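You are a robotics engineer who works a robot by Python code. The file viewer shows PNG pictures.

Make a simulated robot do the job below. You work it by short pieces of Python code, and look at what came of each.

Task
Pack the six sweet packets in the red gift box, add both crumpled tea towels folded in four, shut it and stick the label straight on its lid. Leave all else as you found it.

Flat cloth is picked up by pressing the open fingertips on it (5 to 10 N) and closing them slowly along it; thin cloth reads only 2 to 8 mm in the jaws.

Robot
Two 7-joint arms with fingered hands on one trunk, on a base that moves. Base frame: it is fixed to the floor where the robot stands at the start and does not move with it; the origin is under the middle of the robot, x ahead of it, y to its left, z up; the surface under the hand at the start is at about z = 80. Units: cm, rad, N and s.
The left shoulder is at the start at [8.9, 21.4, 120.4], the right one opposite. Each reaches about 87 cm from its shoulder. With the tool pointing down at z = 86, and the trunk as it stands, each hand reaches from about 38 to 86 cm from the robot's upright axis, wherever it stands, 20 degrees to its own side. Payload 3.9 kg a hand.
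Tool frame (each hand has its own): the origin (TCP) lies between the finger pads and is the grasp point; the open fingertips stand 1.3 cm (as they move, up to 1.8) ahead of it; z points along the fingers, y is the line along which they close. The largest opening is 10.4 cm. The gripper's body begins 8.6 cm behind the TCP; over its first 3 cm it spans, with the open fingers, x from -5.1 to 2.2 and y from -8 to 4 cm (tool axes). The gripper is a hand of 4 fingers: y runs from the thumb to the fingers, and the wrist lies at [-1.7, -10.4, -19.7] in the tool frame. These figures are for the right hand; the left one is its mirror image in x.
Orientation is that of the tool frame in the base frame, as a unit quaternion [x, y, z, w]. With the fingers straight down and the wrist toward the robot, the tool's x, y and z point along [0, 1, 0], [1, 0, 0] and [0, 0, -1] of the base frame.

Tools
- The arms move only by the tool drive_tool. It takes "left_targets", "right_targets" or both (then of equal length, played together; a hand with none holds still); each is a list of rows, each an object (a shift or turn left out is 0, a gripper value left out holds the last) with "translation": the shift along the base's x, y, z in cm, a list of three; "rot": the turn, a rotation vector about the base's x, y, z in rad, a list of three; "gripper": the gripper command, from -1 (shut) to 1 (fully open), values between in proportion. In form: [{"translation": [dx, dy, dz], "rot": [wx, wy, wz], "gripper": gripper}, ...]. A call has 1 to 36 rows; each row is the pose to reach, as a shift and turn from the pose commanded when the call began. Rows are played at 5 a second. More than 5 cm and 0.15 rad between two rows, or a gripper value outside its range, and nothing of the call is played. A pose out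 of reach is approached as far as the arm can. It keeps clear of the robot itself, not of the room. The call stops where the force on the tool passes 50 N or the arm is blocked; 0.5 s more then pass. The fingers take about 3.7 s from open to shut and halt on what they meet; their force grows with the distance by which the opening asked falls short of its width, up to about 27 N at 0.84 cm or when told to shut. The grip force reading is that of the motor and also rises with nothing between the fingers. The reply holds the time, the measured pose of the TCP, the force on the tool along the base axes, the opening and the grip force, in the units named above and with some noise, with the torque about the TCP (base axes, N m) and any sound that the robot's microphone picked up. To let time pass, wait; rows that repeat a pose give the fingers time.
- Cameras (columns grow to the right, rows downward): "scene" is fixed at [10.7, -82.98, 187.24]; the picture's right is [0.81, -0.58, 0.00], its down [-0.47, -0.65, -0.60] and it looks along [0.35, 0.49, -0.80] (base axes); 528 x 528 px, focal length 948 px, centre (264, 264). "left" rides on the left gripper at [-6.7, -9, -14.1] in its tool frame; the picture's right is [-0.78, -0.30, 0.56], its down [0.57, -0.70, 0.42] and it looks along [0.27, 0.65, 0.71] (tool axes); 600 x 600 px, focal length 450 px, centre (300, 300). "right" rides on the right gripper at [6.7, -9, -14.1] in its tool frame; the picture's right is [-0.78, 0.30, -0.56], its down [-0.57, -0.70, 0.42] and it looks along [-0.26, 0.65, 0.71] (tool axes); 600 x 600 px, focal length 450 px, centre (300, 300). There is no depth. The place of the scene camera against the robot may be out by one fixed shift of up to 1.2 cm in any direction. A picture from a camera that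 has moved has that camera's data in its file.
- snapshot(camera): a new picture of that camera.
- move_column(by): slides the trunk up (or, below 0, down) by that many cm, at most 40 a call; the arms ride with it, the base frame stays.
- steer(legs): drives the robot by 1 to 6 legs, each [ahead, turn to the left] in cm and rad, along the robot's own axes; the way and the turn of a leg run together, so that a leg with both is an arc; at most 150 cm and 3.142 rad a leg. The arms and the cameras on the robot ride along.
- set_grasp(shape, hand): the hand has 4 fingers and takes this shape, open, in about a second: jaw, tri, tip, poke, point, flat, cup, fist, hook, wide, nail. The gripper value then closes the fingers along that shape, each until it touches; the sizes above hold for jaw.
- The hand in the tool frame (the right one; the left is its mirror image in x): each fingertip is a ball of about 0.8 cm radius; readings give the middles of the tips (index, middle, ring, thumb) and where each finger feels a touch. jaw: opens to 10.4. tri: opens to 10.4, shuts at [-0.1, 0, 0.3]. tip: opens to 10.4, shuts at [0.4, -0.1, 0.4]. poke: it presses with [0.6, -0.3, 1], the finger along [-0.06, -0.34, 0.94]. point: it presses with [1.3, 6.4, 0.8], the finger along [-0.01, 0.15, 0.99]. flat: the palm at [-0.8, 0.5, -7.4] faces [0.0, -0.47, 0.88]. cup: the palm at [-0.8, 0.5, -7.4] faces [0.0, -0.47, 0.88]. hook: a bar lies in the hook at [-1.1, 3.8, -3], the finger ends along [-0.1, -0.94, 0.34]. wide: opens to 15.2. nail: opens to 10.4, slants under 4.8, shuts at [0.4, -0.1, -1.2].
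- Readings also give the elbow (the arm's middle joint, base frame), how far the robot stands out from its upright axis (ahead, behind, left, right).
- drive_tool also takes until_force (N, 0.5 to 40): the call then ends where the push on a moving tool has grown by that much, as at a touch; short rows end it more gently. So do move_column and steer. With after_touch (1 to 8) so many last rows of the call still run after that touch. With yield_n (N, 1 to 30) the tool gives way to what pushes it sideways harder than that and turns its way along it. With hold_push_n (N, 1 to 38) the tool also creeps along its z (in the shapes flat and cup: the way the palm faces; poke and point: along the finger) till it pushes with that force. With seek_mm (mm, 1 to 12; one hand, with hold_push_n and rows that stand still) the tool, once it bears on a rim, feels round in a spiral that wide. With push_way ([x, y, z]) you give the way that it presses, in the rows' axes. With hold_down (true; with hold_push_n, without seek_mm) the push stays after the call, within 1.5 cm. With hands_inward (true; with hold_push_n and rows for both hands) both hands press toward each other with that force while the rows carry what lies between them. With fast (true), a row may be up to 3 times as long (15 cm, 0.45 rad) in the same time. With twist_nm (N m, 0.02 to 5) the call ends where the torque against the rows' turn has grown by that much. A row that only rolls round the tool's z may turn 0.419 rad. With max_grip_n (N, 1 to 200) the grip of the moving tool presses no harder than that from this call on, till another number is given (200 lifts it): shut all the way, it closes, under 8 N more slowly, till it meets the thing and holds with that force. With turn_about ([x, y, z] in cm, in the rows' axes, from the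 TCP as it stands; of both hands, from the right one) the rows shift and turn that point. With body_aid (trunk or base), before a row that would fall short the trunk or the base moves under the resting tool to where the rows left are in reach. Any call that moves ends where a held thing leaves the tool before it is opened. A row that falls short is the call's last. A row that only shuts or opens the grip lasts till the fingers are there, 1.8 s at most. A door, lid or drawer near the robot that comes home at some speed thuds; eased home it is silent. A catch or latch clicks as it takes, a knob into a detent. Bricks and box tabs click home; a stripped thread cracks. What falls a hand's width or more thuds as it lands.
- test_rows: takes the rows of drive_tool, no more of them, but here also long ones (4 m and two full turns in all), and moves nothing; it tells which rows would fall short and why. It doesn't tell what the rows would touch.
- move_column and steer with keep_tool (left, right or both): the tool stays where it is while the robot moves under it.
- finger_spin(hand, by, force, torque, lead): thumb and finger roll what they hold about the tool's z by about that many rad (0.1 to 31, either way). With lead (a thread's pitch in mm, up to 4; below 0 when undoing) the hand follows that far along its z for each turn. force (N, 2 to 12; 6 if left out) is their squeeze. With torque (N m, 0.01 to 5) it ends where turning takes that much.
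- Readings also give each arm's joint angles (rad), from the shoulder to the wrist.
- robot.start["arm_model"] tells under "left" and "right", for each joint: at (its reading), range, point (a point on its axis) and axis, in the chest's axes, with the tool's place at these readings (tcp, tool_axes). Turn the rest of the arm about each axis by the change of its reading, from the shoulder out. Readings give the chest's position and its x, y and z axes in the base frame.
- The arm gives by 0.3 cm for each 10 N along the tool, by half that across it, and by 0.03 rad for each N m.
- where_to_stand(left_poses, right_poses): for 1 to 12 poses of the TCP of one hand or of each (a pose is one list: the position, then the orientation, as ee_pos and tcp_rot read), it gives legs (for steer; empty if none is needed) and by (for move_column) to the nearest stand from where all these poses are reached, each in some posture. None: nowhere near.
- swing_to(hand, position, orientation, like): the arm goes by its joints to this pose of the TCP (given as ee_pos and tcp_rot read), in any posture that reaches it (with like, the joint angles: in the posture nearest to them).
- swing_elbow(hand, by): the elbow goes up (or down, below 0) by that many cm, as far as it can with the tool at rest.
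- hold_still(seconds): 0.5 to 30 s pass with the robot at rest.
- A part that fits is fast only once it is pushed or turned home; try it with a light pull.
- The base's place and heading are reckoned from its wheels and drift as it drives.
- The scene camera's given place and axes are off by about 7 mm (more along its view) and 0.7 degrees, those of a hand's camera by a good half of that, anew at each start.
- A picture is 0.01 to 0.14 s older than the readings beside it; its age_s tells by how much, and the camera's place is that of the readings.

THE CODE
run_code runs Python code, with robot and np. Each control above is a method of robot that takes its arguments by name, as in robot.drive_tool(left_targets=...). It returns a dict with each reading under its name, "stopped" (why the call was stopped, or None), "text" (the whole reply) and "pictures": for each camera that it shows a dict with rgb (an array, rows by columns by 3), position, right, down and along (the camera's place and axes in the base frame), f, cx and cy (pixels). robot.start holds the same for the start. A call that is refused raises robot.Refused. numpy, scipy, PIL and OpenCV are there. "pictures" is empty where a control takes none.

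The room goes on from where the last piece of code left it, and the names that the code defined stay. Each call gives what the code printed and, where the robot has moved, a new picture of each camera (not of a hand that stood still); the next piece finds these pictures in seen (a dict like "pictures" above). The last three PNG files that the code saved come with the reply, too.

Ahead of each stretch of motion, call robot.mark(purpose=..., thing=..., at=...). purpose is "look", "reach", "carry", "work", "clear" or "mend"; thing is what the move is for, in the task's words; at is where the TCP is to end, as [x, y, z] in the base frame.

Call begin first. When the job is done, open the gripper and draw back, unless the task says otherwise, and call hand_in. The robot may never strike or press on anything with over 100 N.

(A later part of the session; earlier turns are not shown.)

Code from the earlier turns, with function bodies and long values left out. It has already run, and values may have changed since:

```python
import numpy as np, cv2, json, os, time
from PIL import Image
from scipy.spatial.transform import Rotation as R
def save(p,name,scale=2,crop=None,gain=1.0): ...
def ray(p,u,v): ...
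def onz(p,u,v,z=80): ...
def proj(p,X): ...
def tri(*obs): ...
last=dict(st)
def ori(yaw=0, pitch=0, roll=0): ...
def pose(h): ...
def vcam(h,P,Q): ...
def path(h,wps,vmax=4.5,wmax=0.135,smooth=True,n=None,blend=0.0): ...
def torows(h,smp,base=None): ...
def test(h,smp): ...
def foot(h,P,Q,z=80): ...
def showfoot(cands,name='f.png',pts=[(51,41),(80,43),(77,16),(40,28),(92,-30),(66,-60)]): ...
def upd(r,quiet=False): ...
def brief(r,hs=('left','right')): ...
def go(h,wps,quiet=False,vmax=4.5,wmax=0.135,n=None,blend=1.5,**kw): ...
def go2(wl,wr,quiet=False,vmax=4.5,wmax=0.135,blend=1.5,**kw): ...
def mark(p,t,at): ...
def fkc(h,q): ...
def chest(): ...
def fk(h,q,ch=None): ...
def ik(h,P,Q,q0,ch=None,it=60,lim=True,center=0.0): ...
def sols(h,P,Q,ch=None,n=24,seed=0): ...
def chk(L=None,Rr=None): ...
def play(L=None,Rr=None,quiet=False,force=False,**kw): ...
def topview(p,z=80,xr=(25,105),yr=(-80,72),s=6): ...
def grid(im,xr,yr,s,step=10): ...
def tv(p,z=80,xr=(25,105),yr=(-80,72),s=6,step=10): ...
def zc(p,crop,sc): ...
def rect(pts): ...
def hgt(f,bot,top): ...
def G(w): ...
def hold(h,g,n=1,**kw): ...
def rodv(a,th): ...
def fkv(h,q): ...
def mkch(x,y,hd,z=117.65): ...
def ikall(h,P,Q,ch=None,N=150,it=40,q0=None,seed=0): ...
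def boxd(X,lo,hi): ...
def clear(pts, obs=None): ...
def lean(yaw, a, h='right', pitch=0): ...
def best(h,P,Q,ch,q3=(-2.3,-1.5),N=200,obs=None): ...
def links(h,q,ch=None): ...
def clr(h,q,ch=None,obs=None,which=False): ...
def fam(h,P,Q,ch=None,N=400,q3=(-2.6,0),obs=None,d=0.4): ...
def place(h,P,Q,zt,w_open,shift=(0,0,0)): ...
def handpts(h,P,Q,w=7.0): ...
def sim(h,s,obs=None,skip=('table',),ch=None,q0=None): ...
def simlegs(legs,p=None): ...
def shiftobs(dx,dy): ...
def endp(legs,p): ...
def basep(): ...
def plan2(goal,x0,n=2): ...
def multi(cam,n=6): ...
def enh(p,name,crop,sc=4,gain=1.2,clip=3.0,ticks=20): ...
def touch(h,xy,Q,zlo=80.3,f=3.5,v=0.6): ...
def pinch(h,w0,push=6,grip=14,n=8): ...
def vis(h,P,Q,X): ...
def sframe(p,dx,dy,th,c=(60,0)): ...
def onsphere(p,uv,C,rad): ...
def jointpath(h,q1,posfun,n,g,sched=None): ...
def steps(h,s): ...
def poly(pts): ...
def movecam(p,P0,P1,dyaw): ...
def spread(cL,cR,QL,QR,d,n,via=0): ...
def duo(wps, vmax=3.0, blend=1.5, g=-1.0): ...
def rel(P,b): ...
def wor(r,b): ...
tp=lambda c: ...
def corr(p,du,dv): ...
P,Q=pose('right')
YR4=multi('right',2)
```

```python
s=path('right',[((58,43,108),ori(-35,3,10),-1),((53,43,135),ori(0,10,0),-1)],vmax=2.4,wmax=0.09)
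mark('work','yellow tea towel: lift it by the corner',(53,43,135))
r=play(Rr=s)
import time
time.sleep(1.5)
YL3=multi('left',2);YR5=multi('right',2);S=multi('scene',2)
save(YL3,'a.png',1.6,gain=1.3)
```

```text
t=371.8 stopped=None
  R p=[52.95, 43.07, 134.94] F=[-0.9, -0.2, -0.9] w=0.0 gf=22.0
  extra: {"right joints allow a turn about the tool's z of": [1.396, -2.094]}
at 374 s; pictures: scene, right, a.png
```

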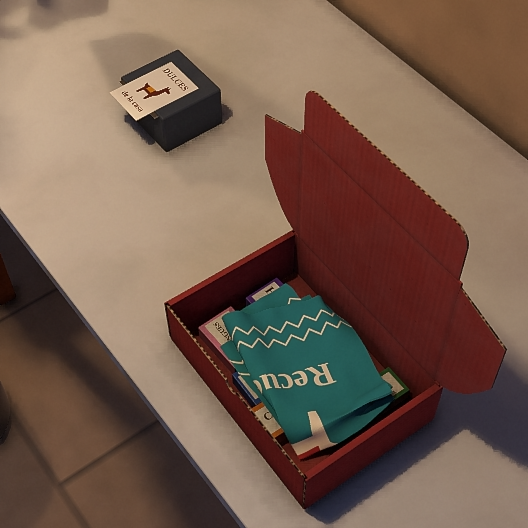

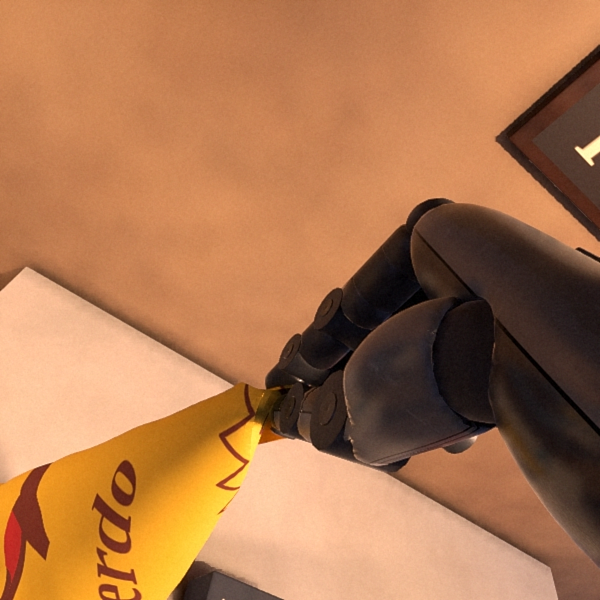

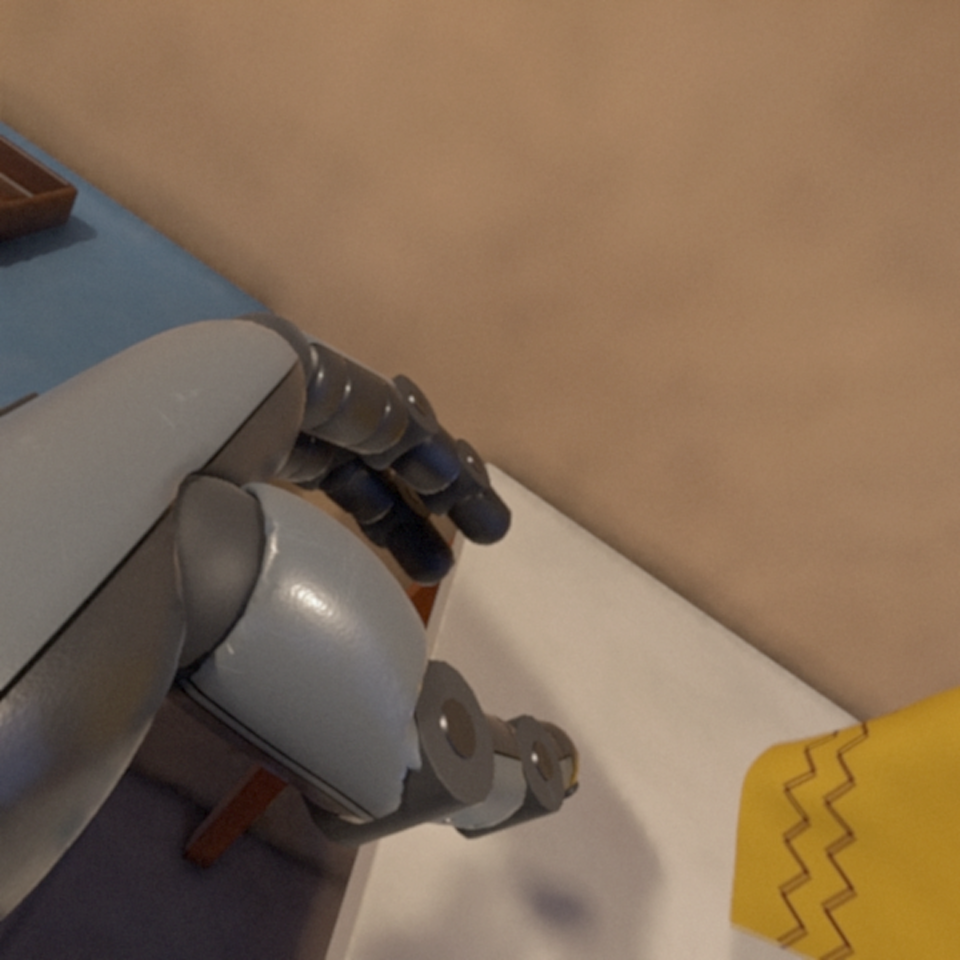

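```python
YL3=multi('left',3)
H=pose('right')[0]
for uv in [(470,475),(457,577),(540,452),(598,430)]:
    o,d=ray(YL3,*uv)
    print(uv,[( (o+d*t).round(1), round(float(np.linalg.norm(o+d*t-H)),1)) for t in (30,35,40,45)])
enh(YL3,'a.png',(400,380,600,600),sc=4,gain=1.4,clip=2)
```

```text
(470, 475) [(array([ 48.2,  60.7, 100.1]), 39.4), (array([51.5, 57.8, 97.8]), 40.0), (array([54.8, 54.8, 95.5]), 41.2), (array([58.1, 51.8, 93.3]), 42.9)]
(457, 577) [(array([44.1, 59.4, 96.9]), 42.3), (array([46.7, 56.2, 94.1]), 43.3), (array([49.3, 53. , 91.3]), 44.9), (array([52. , 49.8, 88.5]), 46.9)]
(540, 452) [(array([ 48.7,  59. , 103.7]), 35.3), (array([ 52.1,  55.7, 102. ]), 35.3), (array([ 55.5,  52.5, 100.4]), 35.9), (array([58.9, 49.2, 98.7]), 37.2)]
(598, 430) [(array([ 48.9,  58. , 106.7]), 32.2), (array([ 52.4,  54.5, 105.5]), 31.6), (array([ 55.8,  51.1, 104.4]), 31.7), (array([ 59.3,  47.7, 103.2]), 32.7)]
at 376 s; pictures: a.png
```

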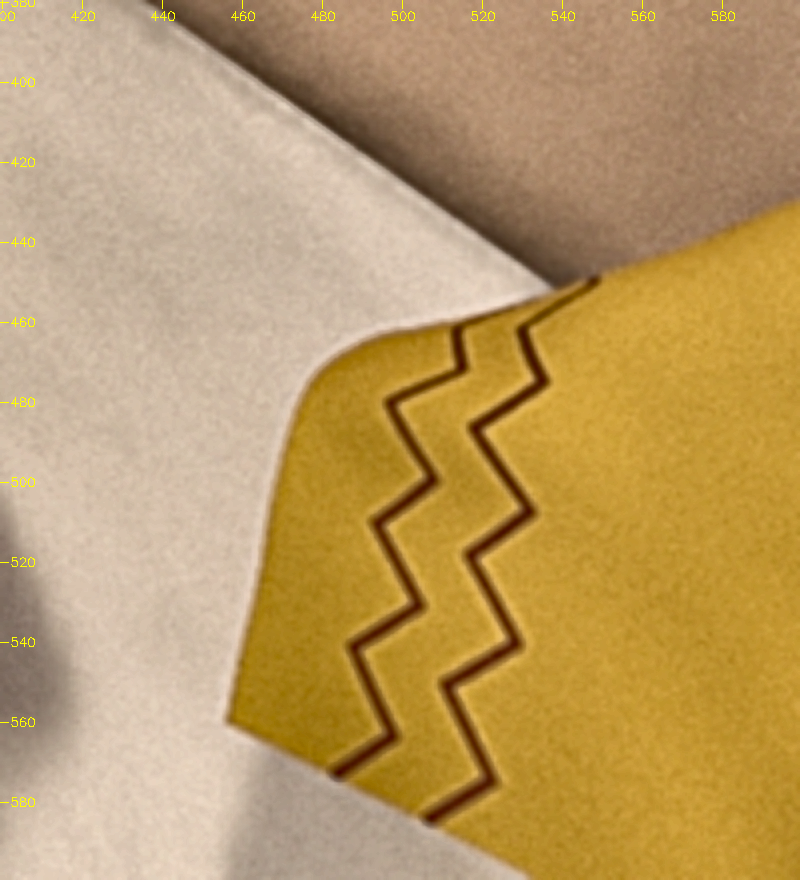

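```python
QLh=ori(8,0,-78)
for PLh in [(50,67,99),(52,67,99)]:
    ok,uv=vis('left',PLh,QLh,[(53,43,86),(53,43,96),(53,43,110),(53,53,96),(53,33,96),(63,43,96),(43,43,96)]);print(ok,uv.round(0).tolist())
n=18
sl=path('left',[((50,67,99),QLh,G(5))],n=n);sr=path('right',[((53,43,136),ori(90,5,0),-1)],n=n)
print(chk(sl,sr)[1][:300]);sim('left',sl)
```

```text
[ True  True False  True  True  True False] [[402.0, 528.0], [499.0, 470.0], [680.0, 361.0], [421.0, 441.0], [555.0, 491.0], [443.0, 369.0], [585.0, 625.0]]
[ True  True False  True  True  True False] [[411.0, 553.0], [513.0, 496.0], [707.0, 386.0], [434.0, 470.0], [570.0, 514.0], [452.0, 387.0], [609.0, 667.0]]
every row is in reach
left fingertips at the last pose, as now bent (base frame): [[53.2, 66.8, 99.8], [53.3, 67.3, 97.8], [48.5, 72.6, 97.1], [46.6, 66.2, 98.9]]
right fingertips at the last pose, as now bent (base frame): [[52.3, 43.4, 135.6], [54.1, 42.9, 135.8], [56.0, 42.0, 142.5], [53.1, 42.3,
sim: n=18 ikfail=0 arm 18.7 (table1 row 17) hand 39.1 (wall row 17) qend=[ 0.01  0.47  0.17  2.01  1.48 -0.97  0.62]
at 376 s; pictures: scene
```

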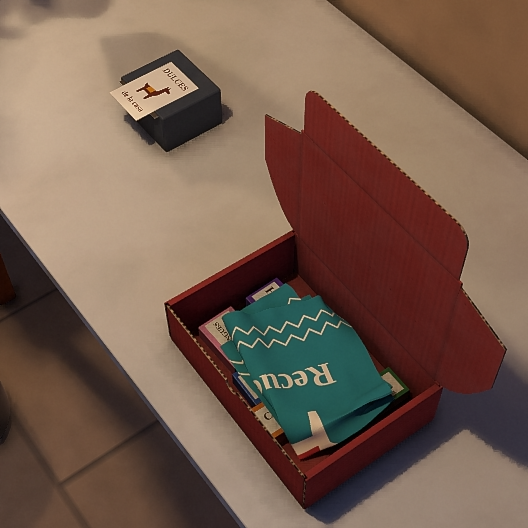

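```python
QLh=ori(2,0,-82);PLh=(46,67,101)
ok,uv=vis('left',PLh,QLh,[(53,43,86),(53,43,96),(53,43,110),(53,53,96),(53,33,96),(63,43,96),(43,43,96)]);print(ok,uv.round(0).tolist())
sl=path('left',[(PLh,QLh,G(5))],n=n)
mark('reach','yellow tea towel: the other corner of the long edge',(53,50,97))
r=play(sl,sr)
time.sleep(2.0)
YL4=multi('left',1);YR5=multi('right',1)
def upright(p,name,sc=1.6,gain=1.3):
    up=np.array([0,0,1.]);a=np.degrees(np.arctan2(np.dot(up,p['right']),-np.dot(up,p['down'])))
    im=np.asarray(p['rgb'],float);im=(255*(im/255)**(1/gain)).astype(np.uint8)
    M=cv2.getRotationMatrix2D((300,300),a,sc);M[:,2]+=[300*sc*1.2-300]*2
    Image.fromarray(cv2.warpAffine(im,M,(int(600*sc*1.2),)*2,flags=cv2.INTER_CUBIC)).save(name)
upright(YL4,'a.png')
```

```text
[ True  True  True  True  True  True  True] [[338.0, 475.0], [420.0, 420.0], [563.0, 324.0], [353.0, 394.0], [468.0, 439.0], [376.0, 336.0], [481.0, 539.0]]
t=379.8 stopped=None
  L p=[46.03, 66.96, 100.94] F=[0.4, -0.2, -0.1] w=4.96 gf=0.0
  R p=[53.01, 42.97, 136.01] F=[-0.9, -0.3, -0.7] w=0.0 gf=21.9
  extra: {"left joints allow a turn about the tool's z of": [2.094, -2.967], "right joints allow a turn about the tool's z of": [2.793, -0.175]}
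at 382 s; pictures: scene, right, left, a.png
```

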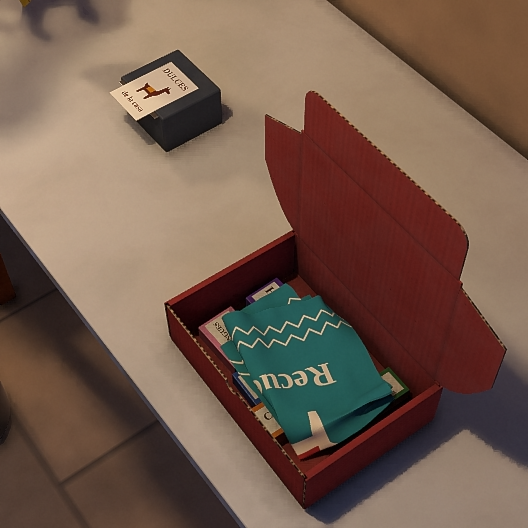

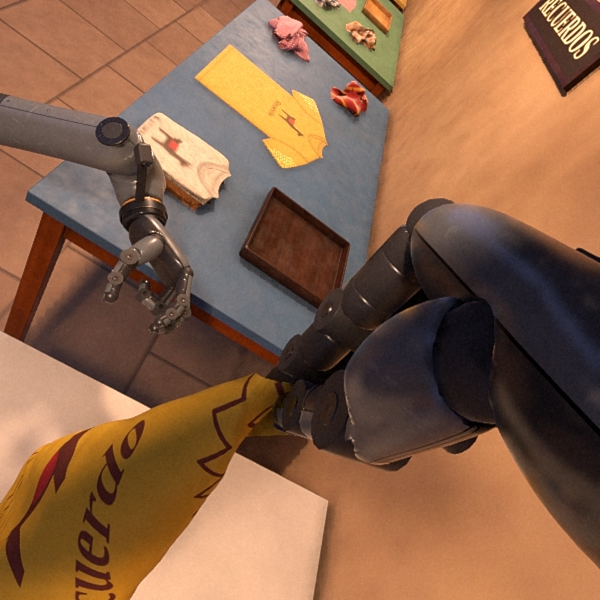

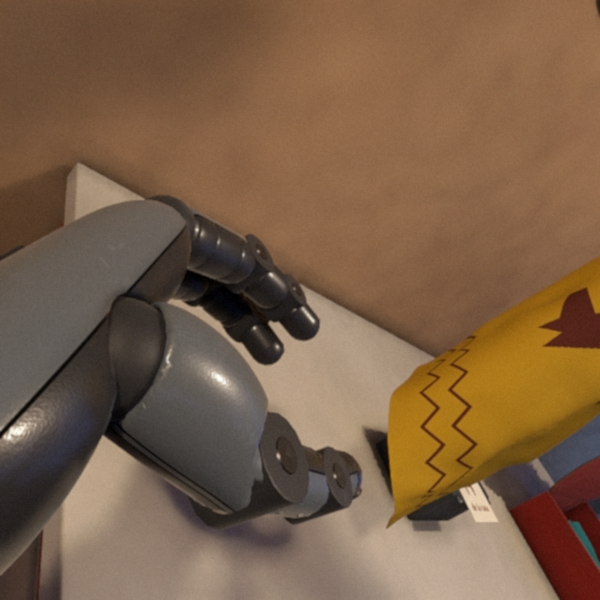

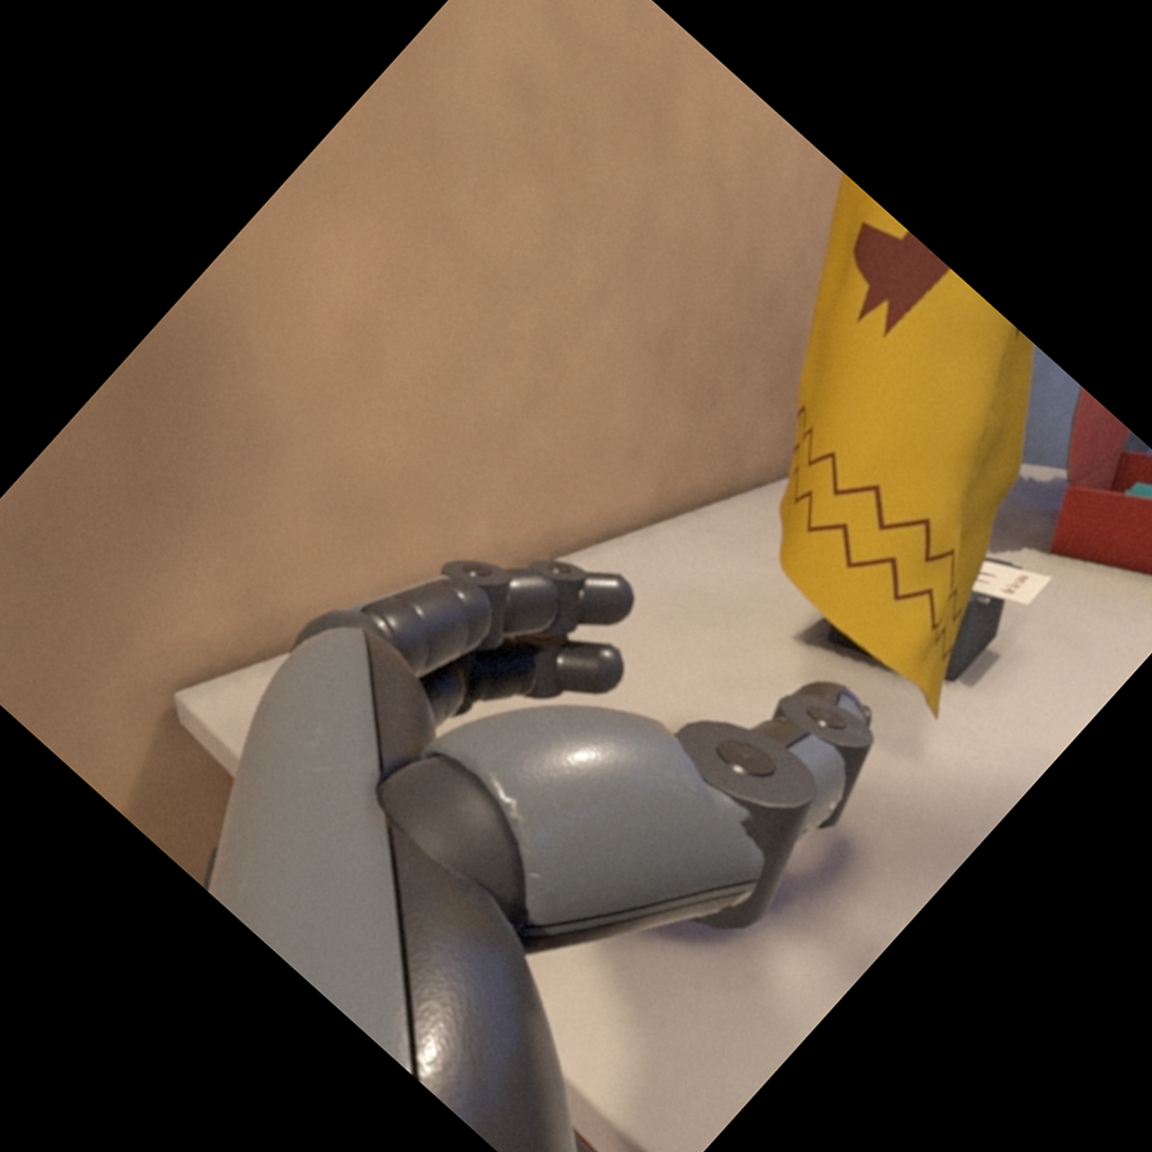

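```python
for yw in (-75,-65,-55):
    s=path('right',[((54,42,136),ori(10,5,0),-1),((55,41,136),ori(yw,0,8),-1)],wmax=0.11)
    t=test('right',s);print(yw,len(s),t[:150])
    if t.startswith('every'): break
mark('reach','yellow tea towel: present the other corner of the long edge',(55,41,136))
r=play(Rr=s)
time.sleep(2.0)
YL5=multi('left',1);YR5=multi('right',1)
upright(YL5,'a.png')
```

```text
-75 28 every row is in reach
right fingertips at the last pose, as now bent (base frame): [[55.8, 40.8, 135.7], [54.0, 40.7, 135.6], [51.2, 40.3, 142.1], [54
t=388.2 stopped=None
  R p=[54.95, 41.06, 136.06] F=[-0.9, 0.0, -0.6] w=0.0 gf=22.7
  extra: {"right joints allow a turn about the tool's z of": [0.0, -3.142]}
at 390 s; pictures: scene, right, a.png
```

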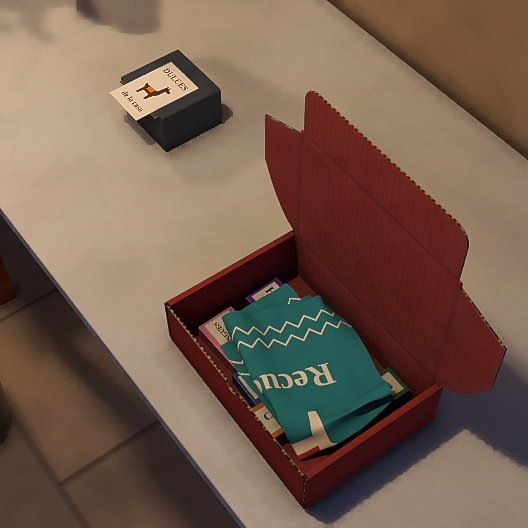

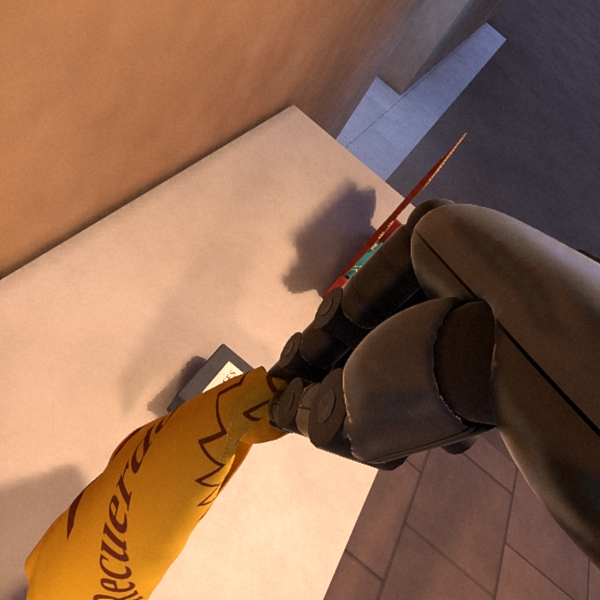

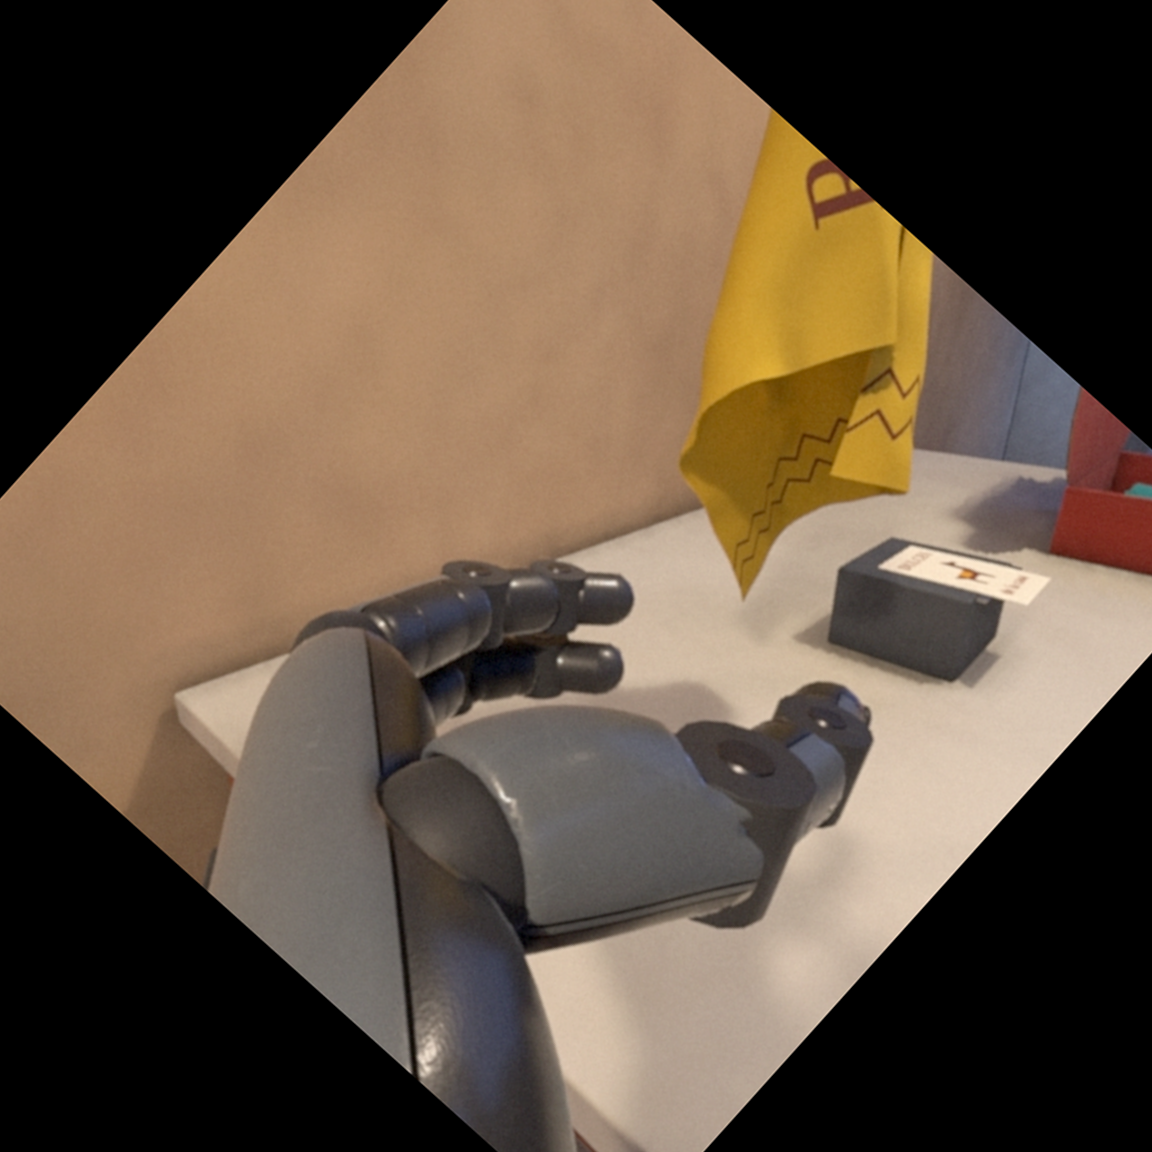

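```python
YL5=multi('left',1)
enh(YL5,'b.png',(370,280,600,520),sc=4,gain=1.4,clip=2)
r=go('right',[((55,41,136),ori(-25,3,4),-1)],wmax=0.09)
time.sleep(2.2)
YL6=multi('left',1)
upright(YL6,'a.png')
```

```text
t=392.1 stopped=None
  R p=[55.06, 40.95, 135.95] F=[-0.2, 0.0, -1.0] w=0.0 gf=22.3
  extra: {"right joints allow a turn about the tool's z of": [0.873, -2.094]}
at 393 s; pictures: scene, right, b.png, a.png
```

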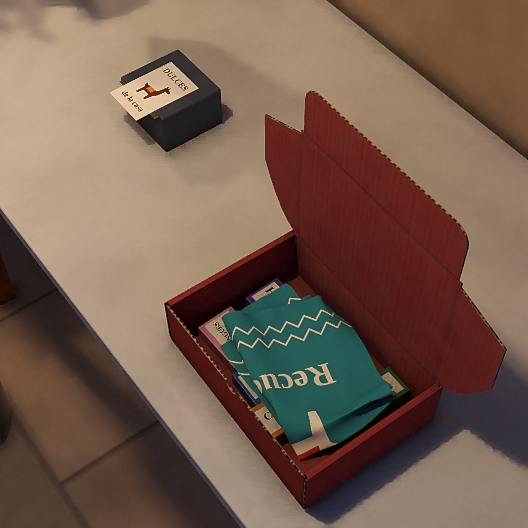

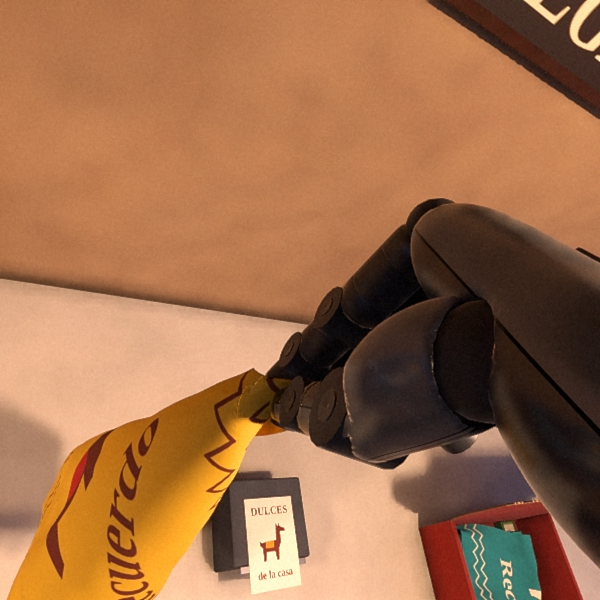

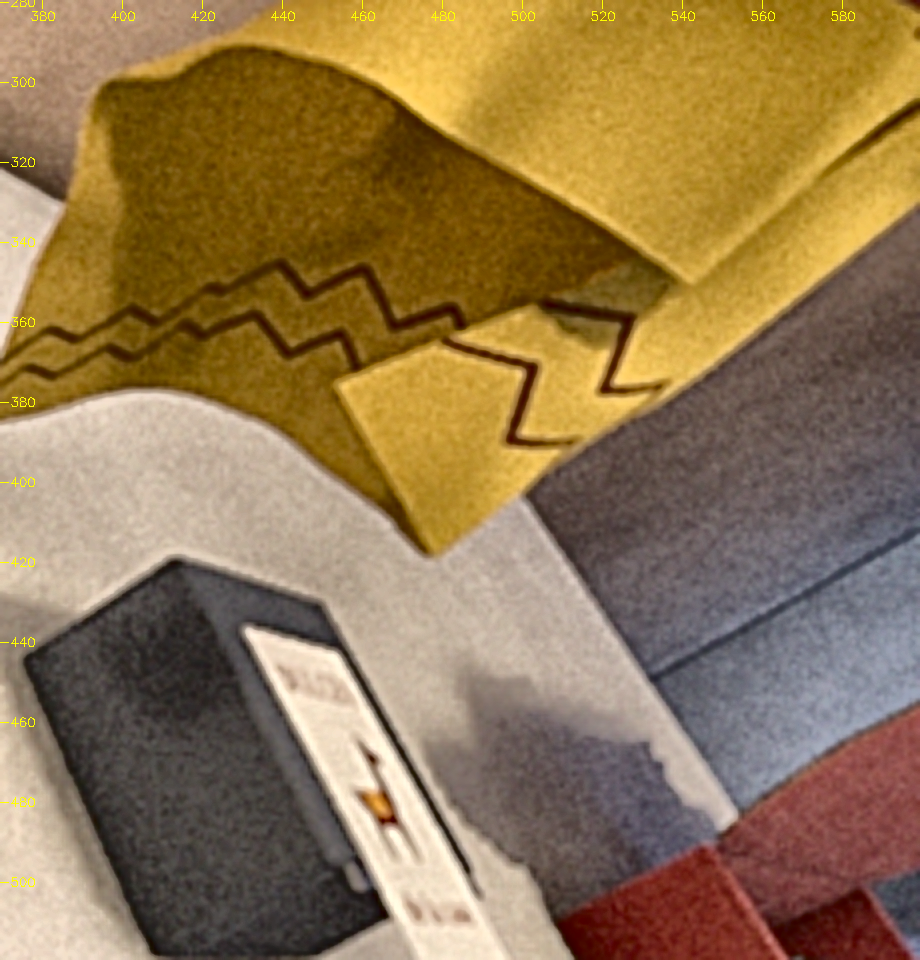

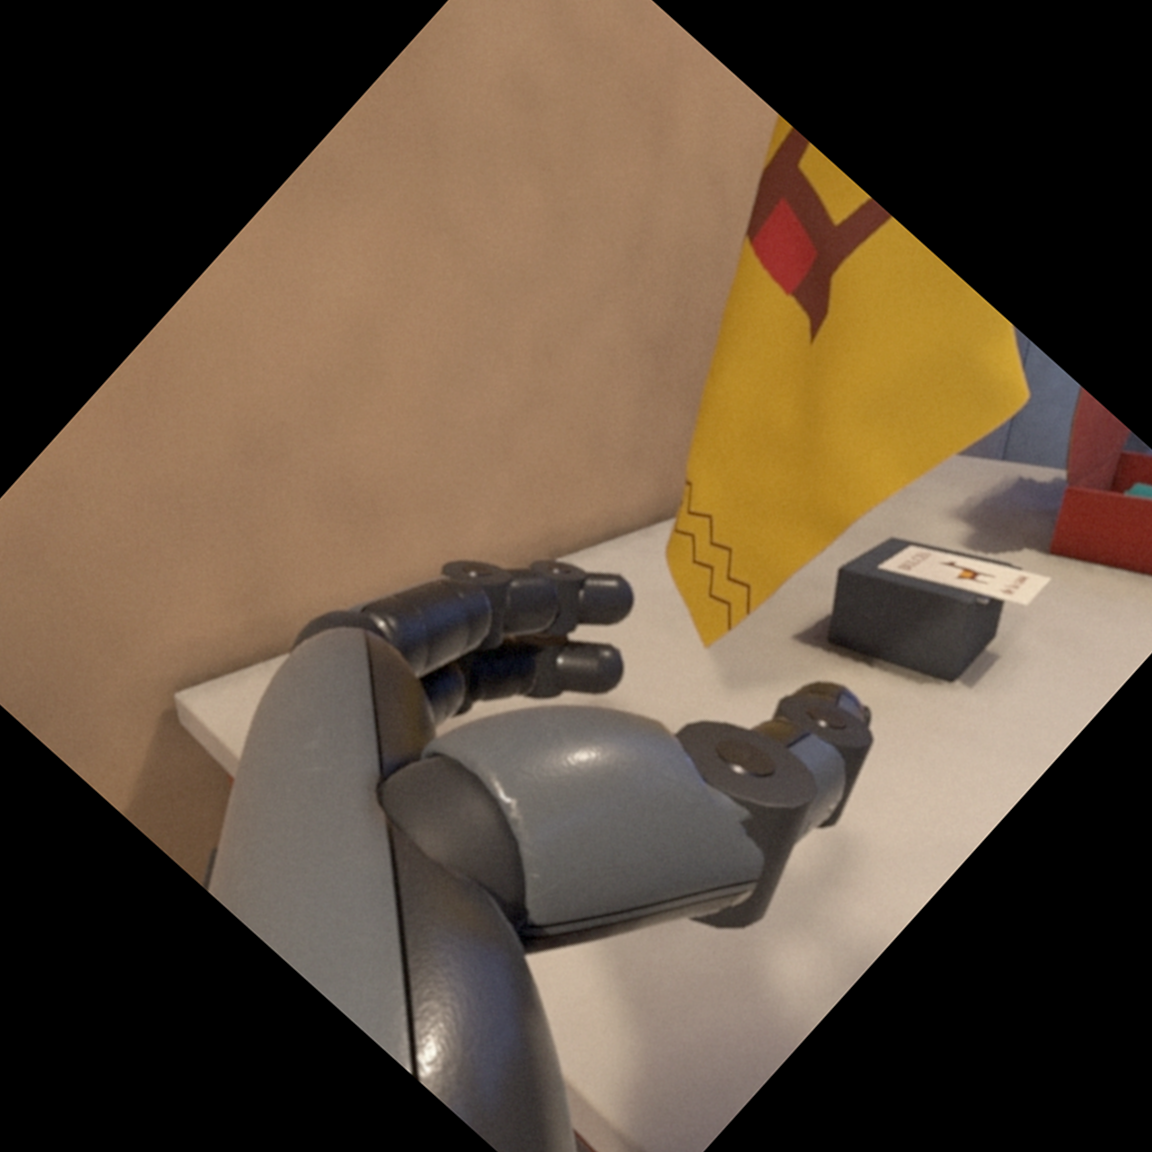

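```python
YL6b=multi('left',1)
enh(YL6,'a.png',(300,230,600,530),sc=3,gain=1.4,clip=2);enh(YL6b,'b.png',(300,230,600,530),sc=3,gain=1.4,clip=2)
enh(YL5,'c.png',(300,150,600,450),sc=3,gain=1.4,clip=2)
def atdepth(p,u,v,D):
    o,d=ray(p,u,v);return o+d*D/np.dot(d,p['along'])
for D in (33,36,39): print(D,atdepth(YL5,453,375,D).round(1),atdepth(YL5,477,418,D).round(1),atdepth(YL5,505,355,D).round(1))
print(YL5['position'])
```

```text
33 [ 51.8  48.7 102. ] [ 49.1  46.4 101.2] [ 51.8  46.7 105.5]
36 [ 53.2  45.9 101.3] [ 50.3  43.3 100.5] [ 53.2  43.7 105.2]
39 [ 54.6  43.1 100.6] [51.4 40.3 99.7] [ 54.5  40.7 104.8]
[ 36.58  79.58 109.66]
at 393 s; pictures: a.png, b.png, c.png
```

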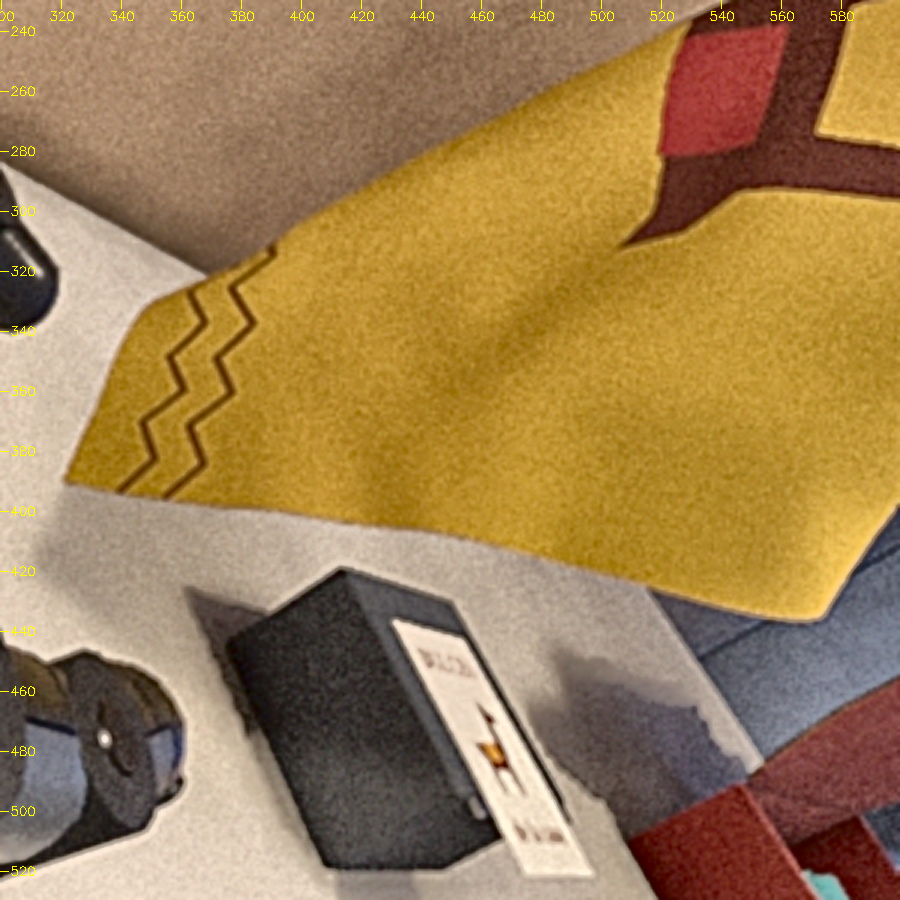

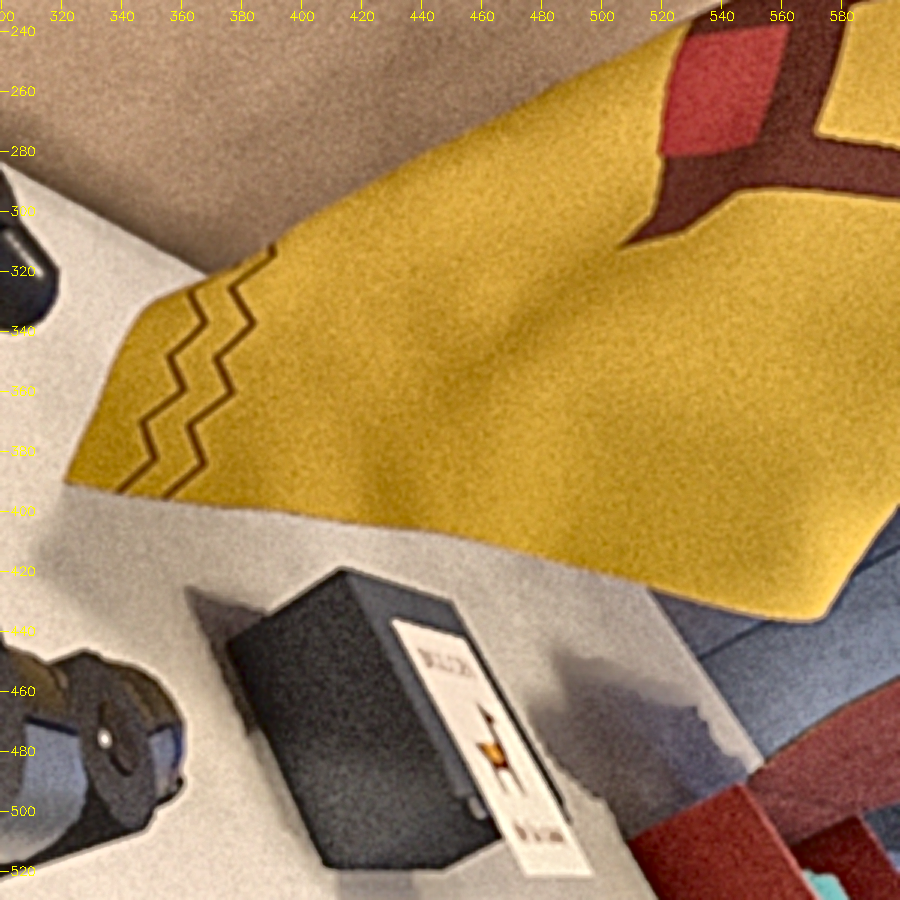

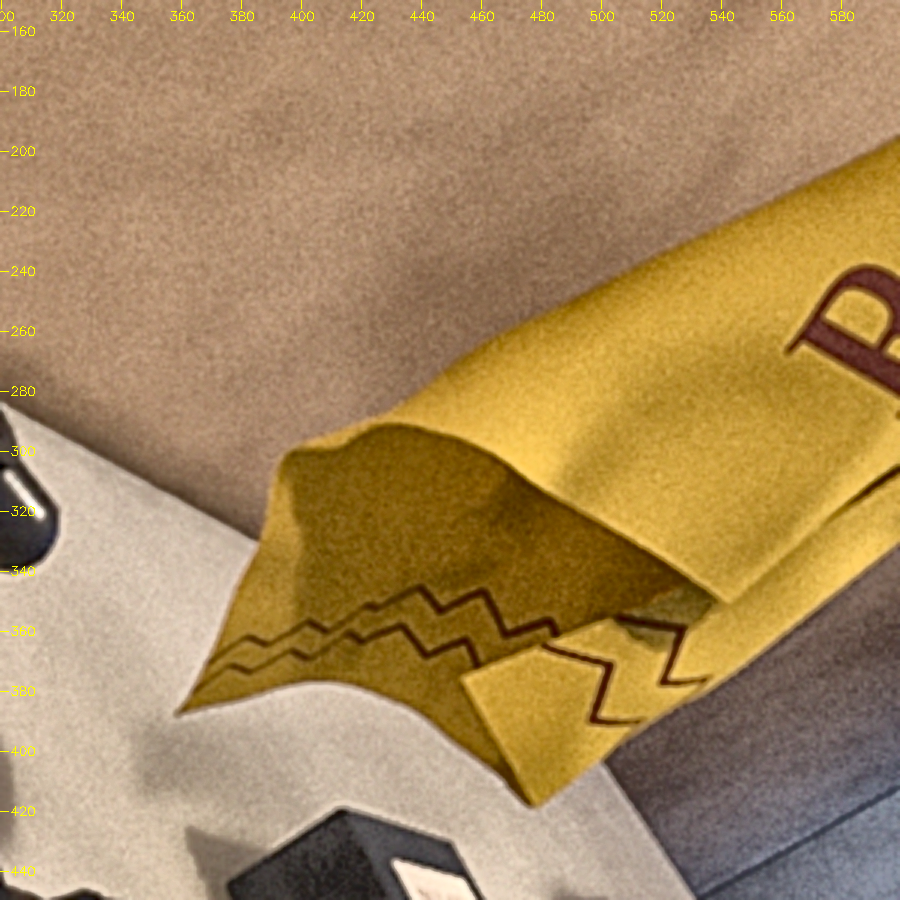

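```python
for uv in [(321,390),(400,402),(450,408),(515,422),(572,437),(348,331)]:
    print(uv,[atdepth(YL6,*uv,D).round(1).tolist() for D in (28,33,38,44)])
print()
for uv in [(358,387),(395,300),(430,290),(490,318),(542,350),(600,300),(410,377),(453,375),(477,418)]:
    print(uv,[atdepth(YL5,*uv,D).round(1).tolist() for D in (33,38,44,50)])
YR6=multi('right',2);enh(YR6,'a.png',(0,330,340,600),sc=3.3,gain=1.4,clip=2)
```

```text
(321, 390) [[51.1, 58.5, 96.9], [53.6, 54.8, 94.6], [56.2, 51.0, 92.3], [59.3, 46.5, 89.6]]
(400, 402) [[49.2, 55.0, 99.8], [51.5, 50.6, 98.1], [53.7, 46.2, 96.3], [56.4, 40.9, 94.2]]
(450, 408) [[48.1, 52.7, 101.7], [50.2, 47.9, 100.3], [52.2, 43.2, 98.9], [54.7, 37.4, 97.2]]
(515, 422) [[46.4, 49.7, 104.0], [48.2, 44.4, 103.0], [49.9, 39.1, 102.0], [52.0, 32.7, 100.8]]
(572, 437) [[44.8, 47.0, 105.9], [46.3, 41.2, 105.2], [47.7, 35.4, 104.5], [49.5, 28.4, 103.7]]
(348, 331) [[53.1, 58.7, 100.3], [56.1, 55.0, 98.7], [59.1, 51.3, 97.0], [62.6, 46.8, 95.0]]

(358, 387) [[53.1, 53.0, 96.6], [55.6, 49.0, 94.6], [58.6, 44.2, 92.3], [61.6, 39.3, 89.9]]
(395, 300) [[56.8, 53.5, 102.5], [59.8, 49.6, 101.4], [63.5, 44.8, 100.1], [67.2, 40.1, 98.8]]
(430, 290) [[56.6, 52.1, 104.7], [59.6, 47.9, 103.9], [63.2, 42.9, 103.0], [66.9, 37.9, 102.1]]
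(490, 318) [[54.0, 48.4, 106.5], [56.6, 43.7, 106.0], [59.8, 38.0, 105.4], [62.9, 32.3, 104.8]]
(542, 350) [[51.3, 45.0, 107.6], [53.5, 39.7, 107.3], [56.2, 33.5, 107.0], [58.9, 27.2, 106.6]]
(600, 300) [[52.7, 43.5, 112.9], [55.1, 38.0, 113.4], [58.1, 31.4, 113.9], [61.0, 24.9, 114.5]]
(410, 377) [[52.6, 50.7, 99.7], [55.0, 46.4, 98.2], [57.9, 41.1, 96.4], [60.8, 35.9, 94.6]]
(453, 375) [[51.8, 48.7, 102.0], [54.1, 44.0, 100.8], [56.9, 38.4, 99.4], [59.6, 32.8, 98.0]]
(477, 418) [[49.1, 46.4, 101.2], [51.0, 41.3, 100.0], [53.3, 35.3, 98.4], [55.6, 29.2, 96.9]]
at 393 s; pictures: a.png
```

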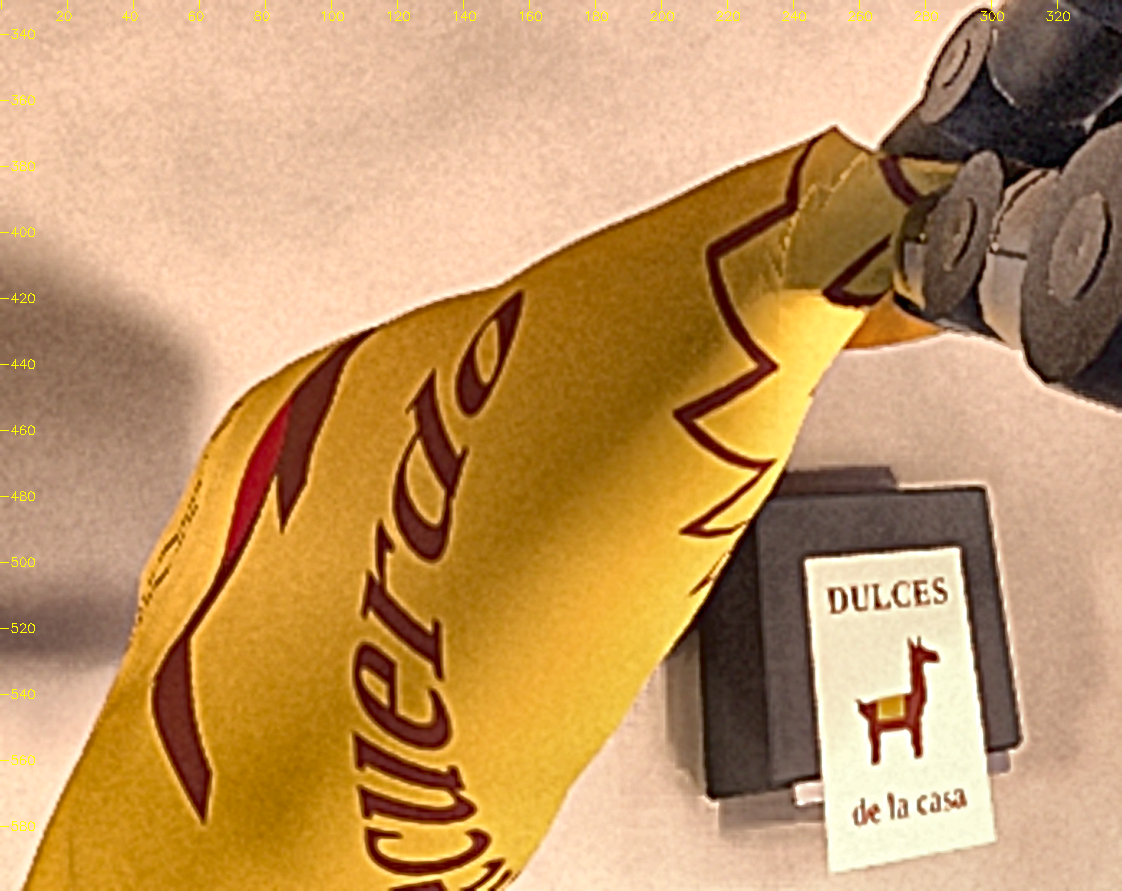

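```python
def frame(z,y):
    z=np.array(z,float);z/=np.linalg.norm(z);y=np.array(y,float);y-=z*(y@z);y/=np.linalg.norm(y)
    return R.from_matrix(np.c_[np.cross(y,z),y,z])
QU=frame((0.52,-0.55,0.62),(1,0.15,0))
print((QU*pose('left')[1].inv()).magnitude(),QU.as_matrix().round(2))
G4=np.array([50.2,39.9,109.3]);zt=QU.apply([0,0,1])
n=11
sl=path('left',[(G4-zt*13+[0,1,0],QU,G(4))],n=n);sr=path('right',[((55,41,142),ori(-25,8,4),-1)],n=n)
print(chk(sl,sr)[1][:400]);sim('left',sl)
sl2=sl+[(G4-zt*d,QU,G(4)) for d in (10,7,4,1,-2)]
print(chk(sl2,sr)[1][:400]);sim('left',sl2)
```

```text
1.0788759904923981 [[ 0.1   0.84  0.53]
 [-0.7   0.44 -0.56]
 [-0.71 -0.31  0.63]]
every row is in reach
left fingertips at the last pose, as now bent (base frame): [[46.0, 50.1, 101.0], [46.3, 48.7, 99.5], [40.1, 48.8, 95.8], [40.5, 46.5, 102.3]]
right fingertips at the last pose, as now bent (base frame): [[55.9, 41.3, 141.7], [54.4, 40.0, 141.7], [52.4, 38.4, 148.2], [54.7, 41.2, 141.7]]
sim: n=11 ikfail=0 arm 6.5 (table3 row 10) hand 26.8 (holder row 10) qend=[-0.59 -0.33 -0.4   2.19  1.76 -0.33  0.16]
every row is in reach
left fingertips at the last pose, as now bent (base frame): [[54.0, 40.7, 110.5], [54.3, 39.3, 109.0], [48.1, 39.4, 105.3], [48.5, 37.1, 111.8]]
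right fingertips at the last pose, as now bent (base frame): [[55.9, 41.3, 141.7], [54.4, 40.0, 141.7], [52.4, 38.4, 148.2], [54.7, 41.2, 141.7]]
sim: n=16 ikfail=3 arm 6.5 (table3 row 10) hand 22.3 (holder row 15) qend=[-0.46 -0.38 -0.54  2.14  1.32 -0.14  0.49]
at 393 s; pictures: scene
```

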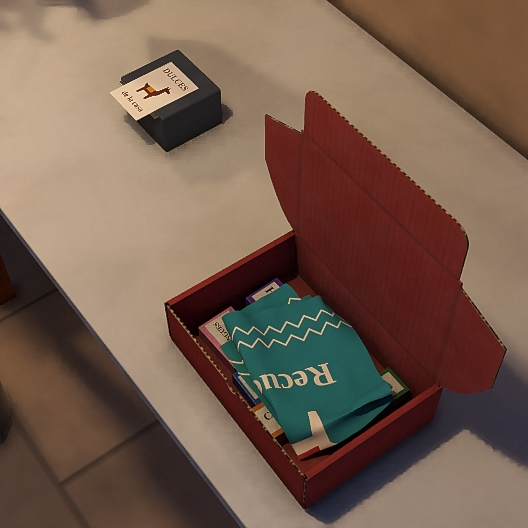

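```python
sr=path('right',[((55,41,142),pose('right')[1],-1)],n=n)
mark('reach','yellow tea towel: the other corner of the long edge',G4)
r=play(sl,sr)
time.sleep(2.0)
YL7=multi('left',3)
upright(YL7,'a.png');print(last['left_joint angles'],last['left_elbow'])
```

```text
t=395.6 stopped=None
  L p=[43.2, 48.18, 101.06] F=[0.5, -0.4, -0.4] w=3.97 gf=0.0
  R p=[55.01, 41.05, 142.0] F=[-0.6, 0.2, -0.4] w=0.0 gf=22.0
  extra: {"left joints allow a turn about the tool's z of": [5.585, 0.0], "right joints allow a turn about the tool's z of": [0.524, -1.745]}
[-0.3, 0.199, -0.637, 2.208, 1.388, 0.33, 0.799] [-6.7, 70.7, 89.89]
at 396 s; pictures: scene, right, left, a.png
```

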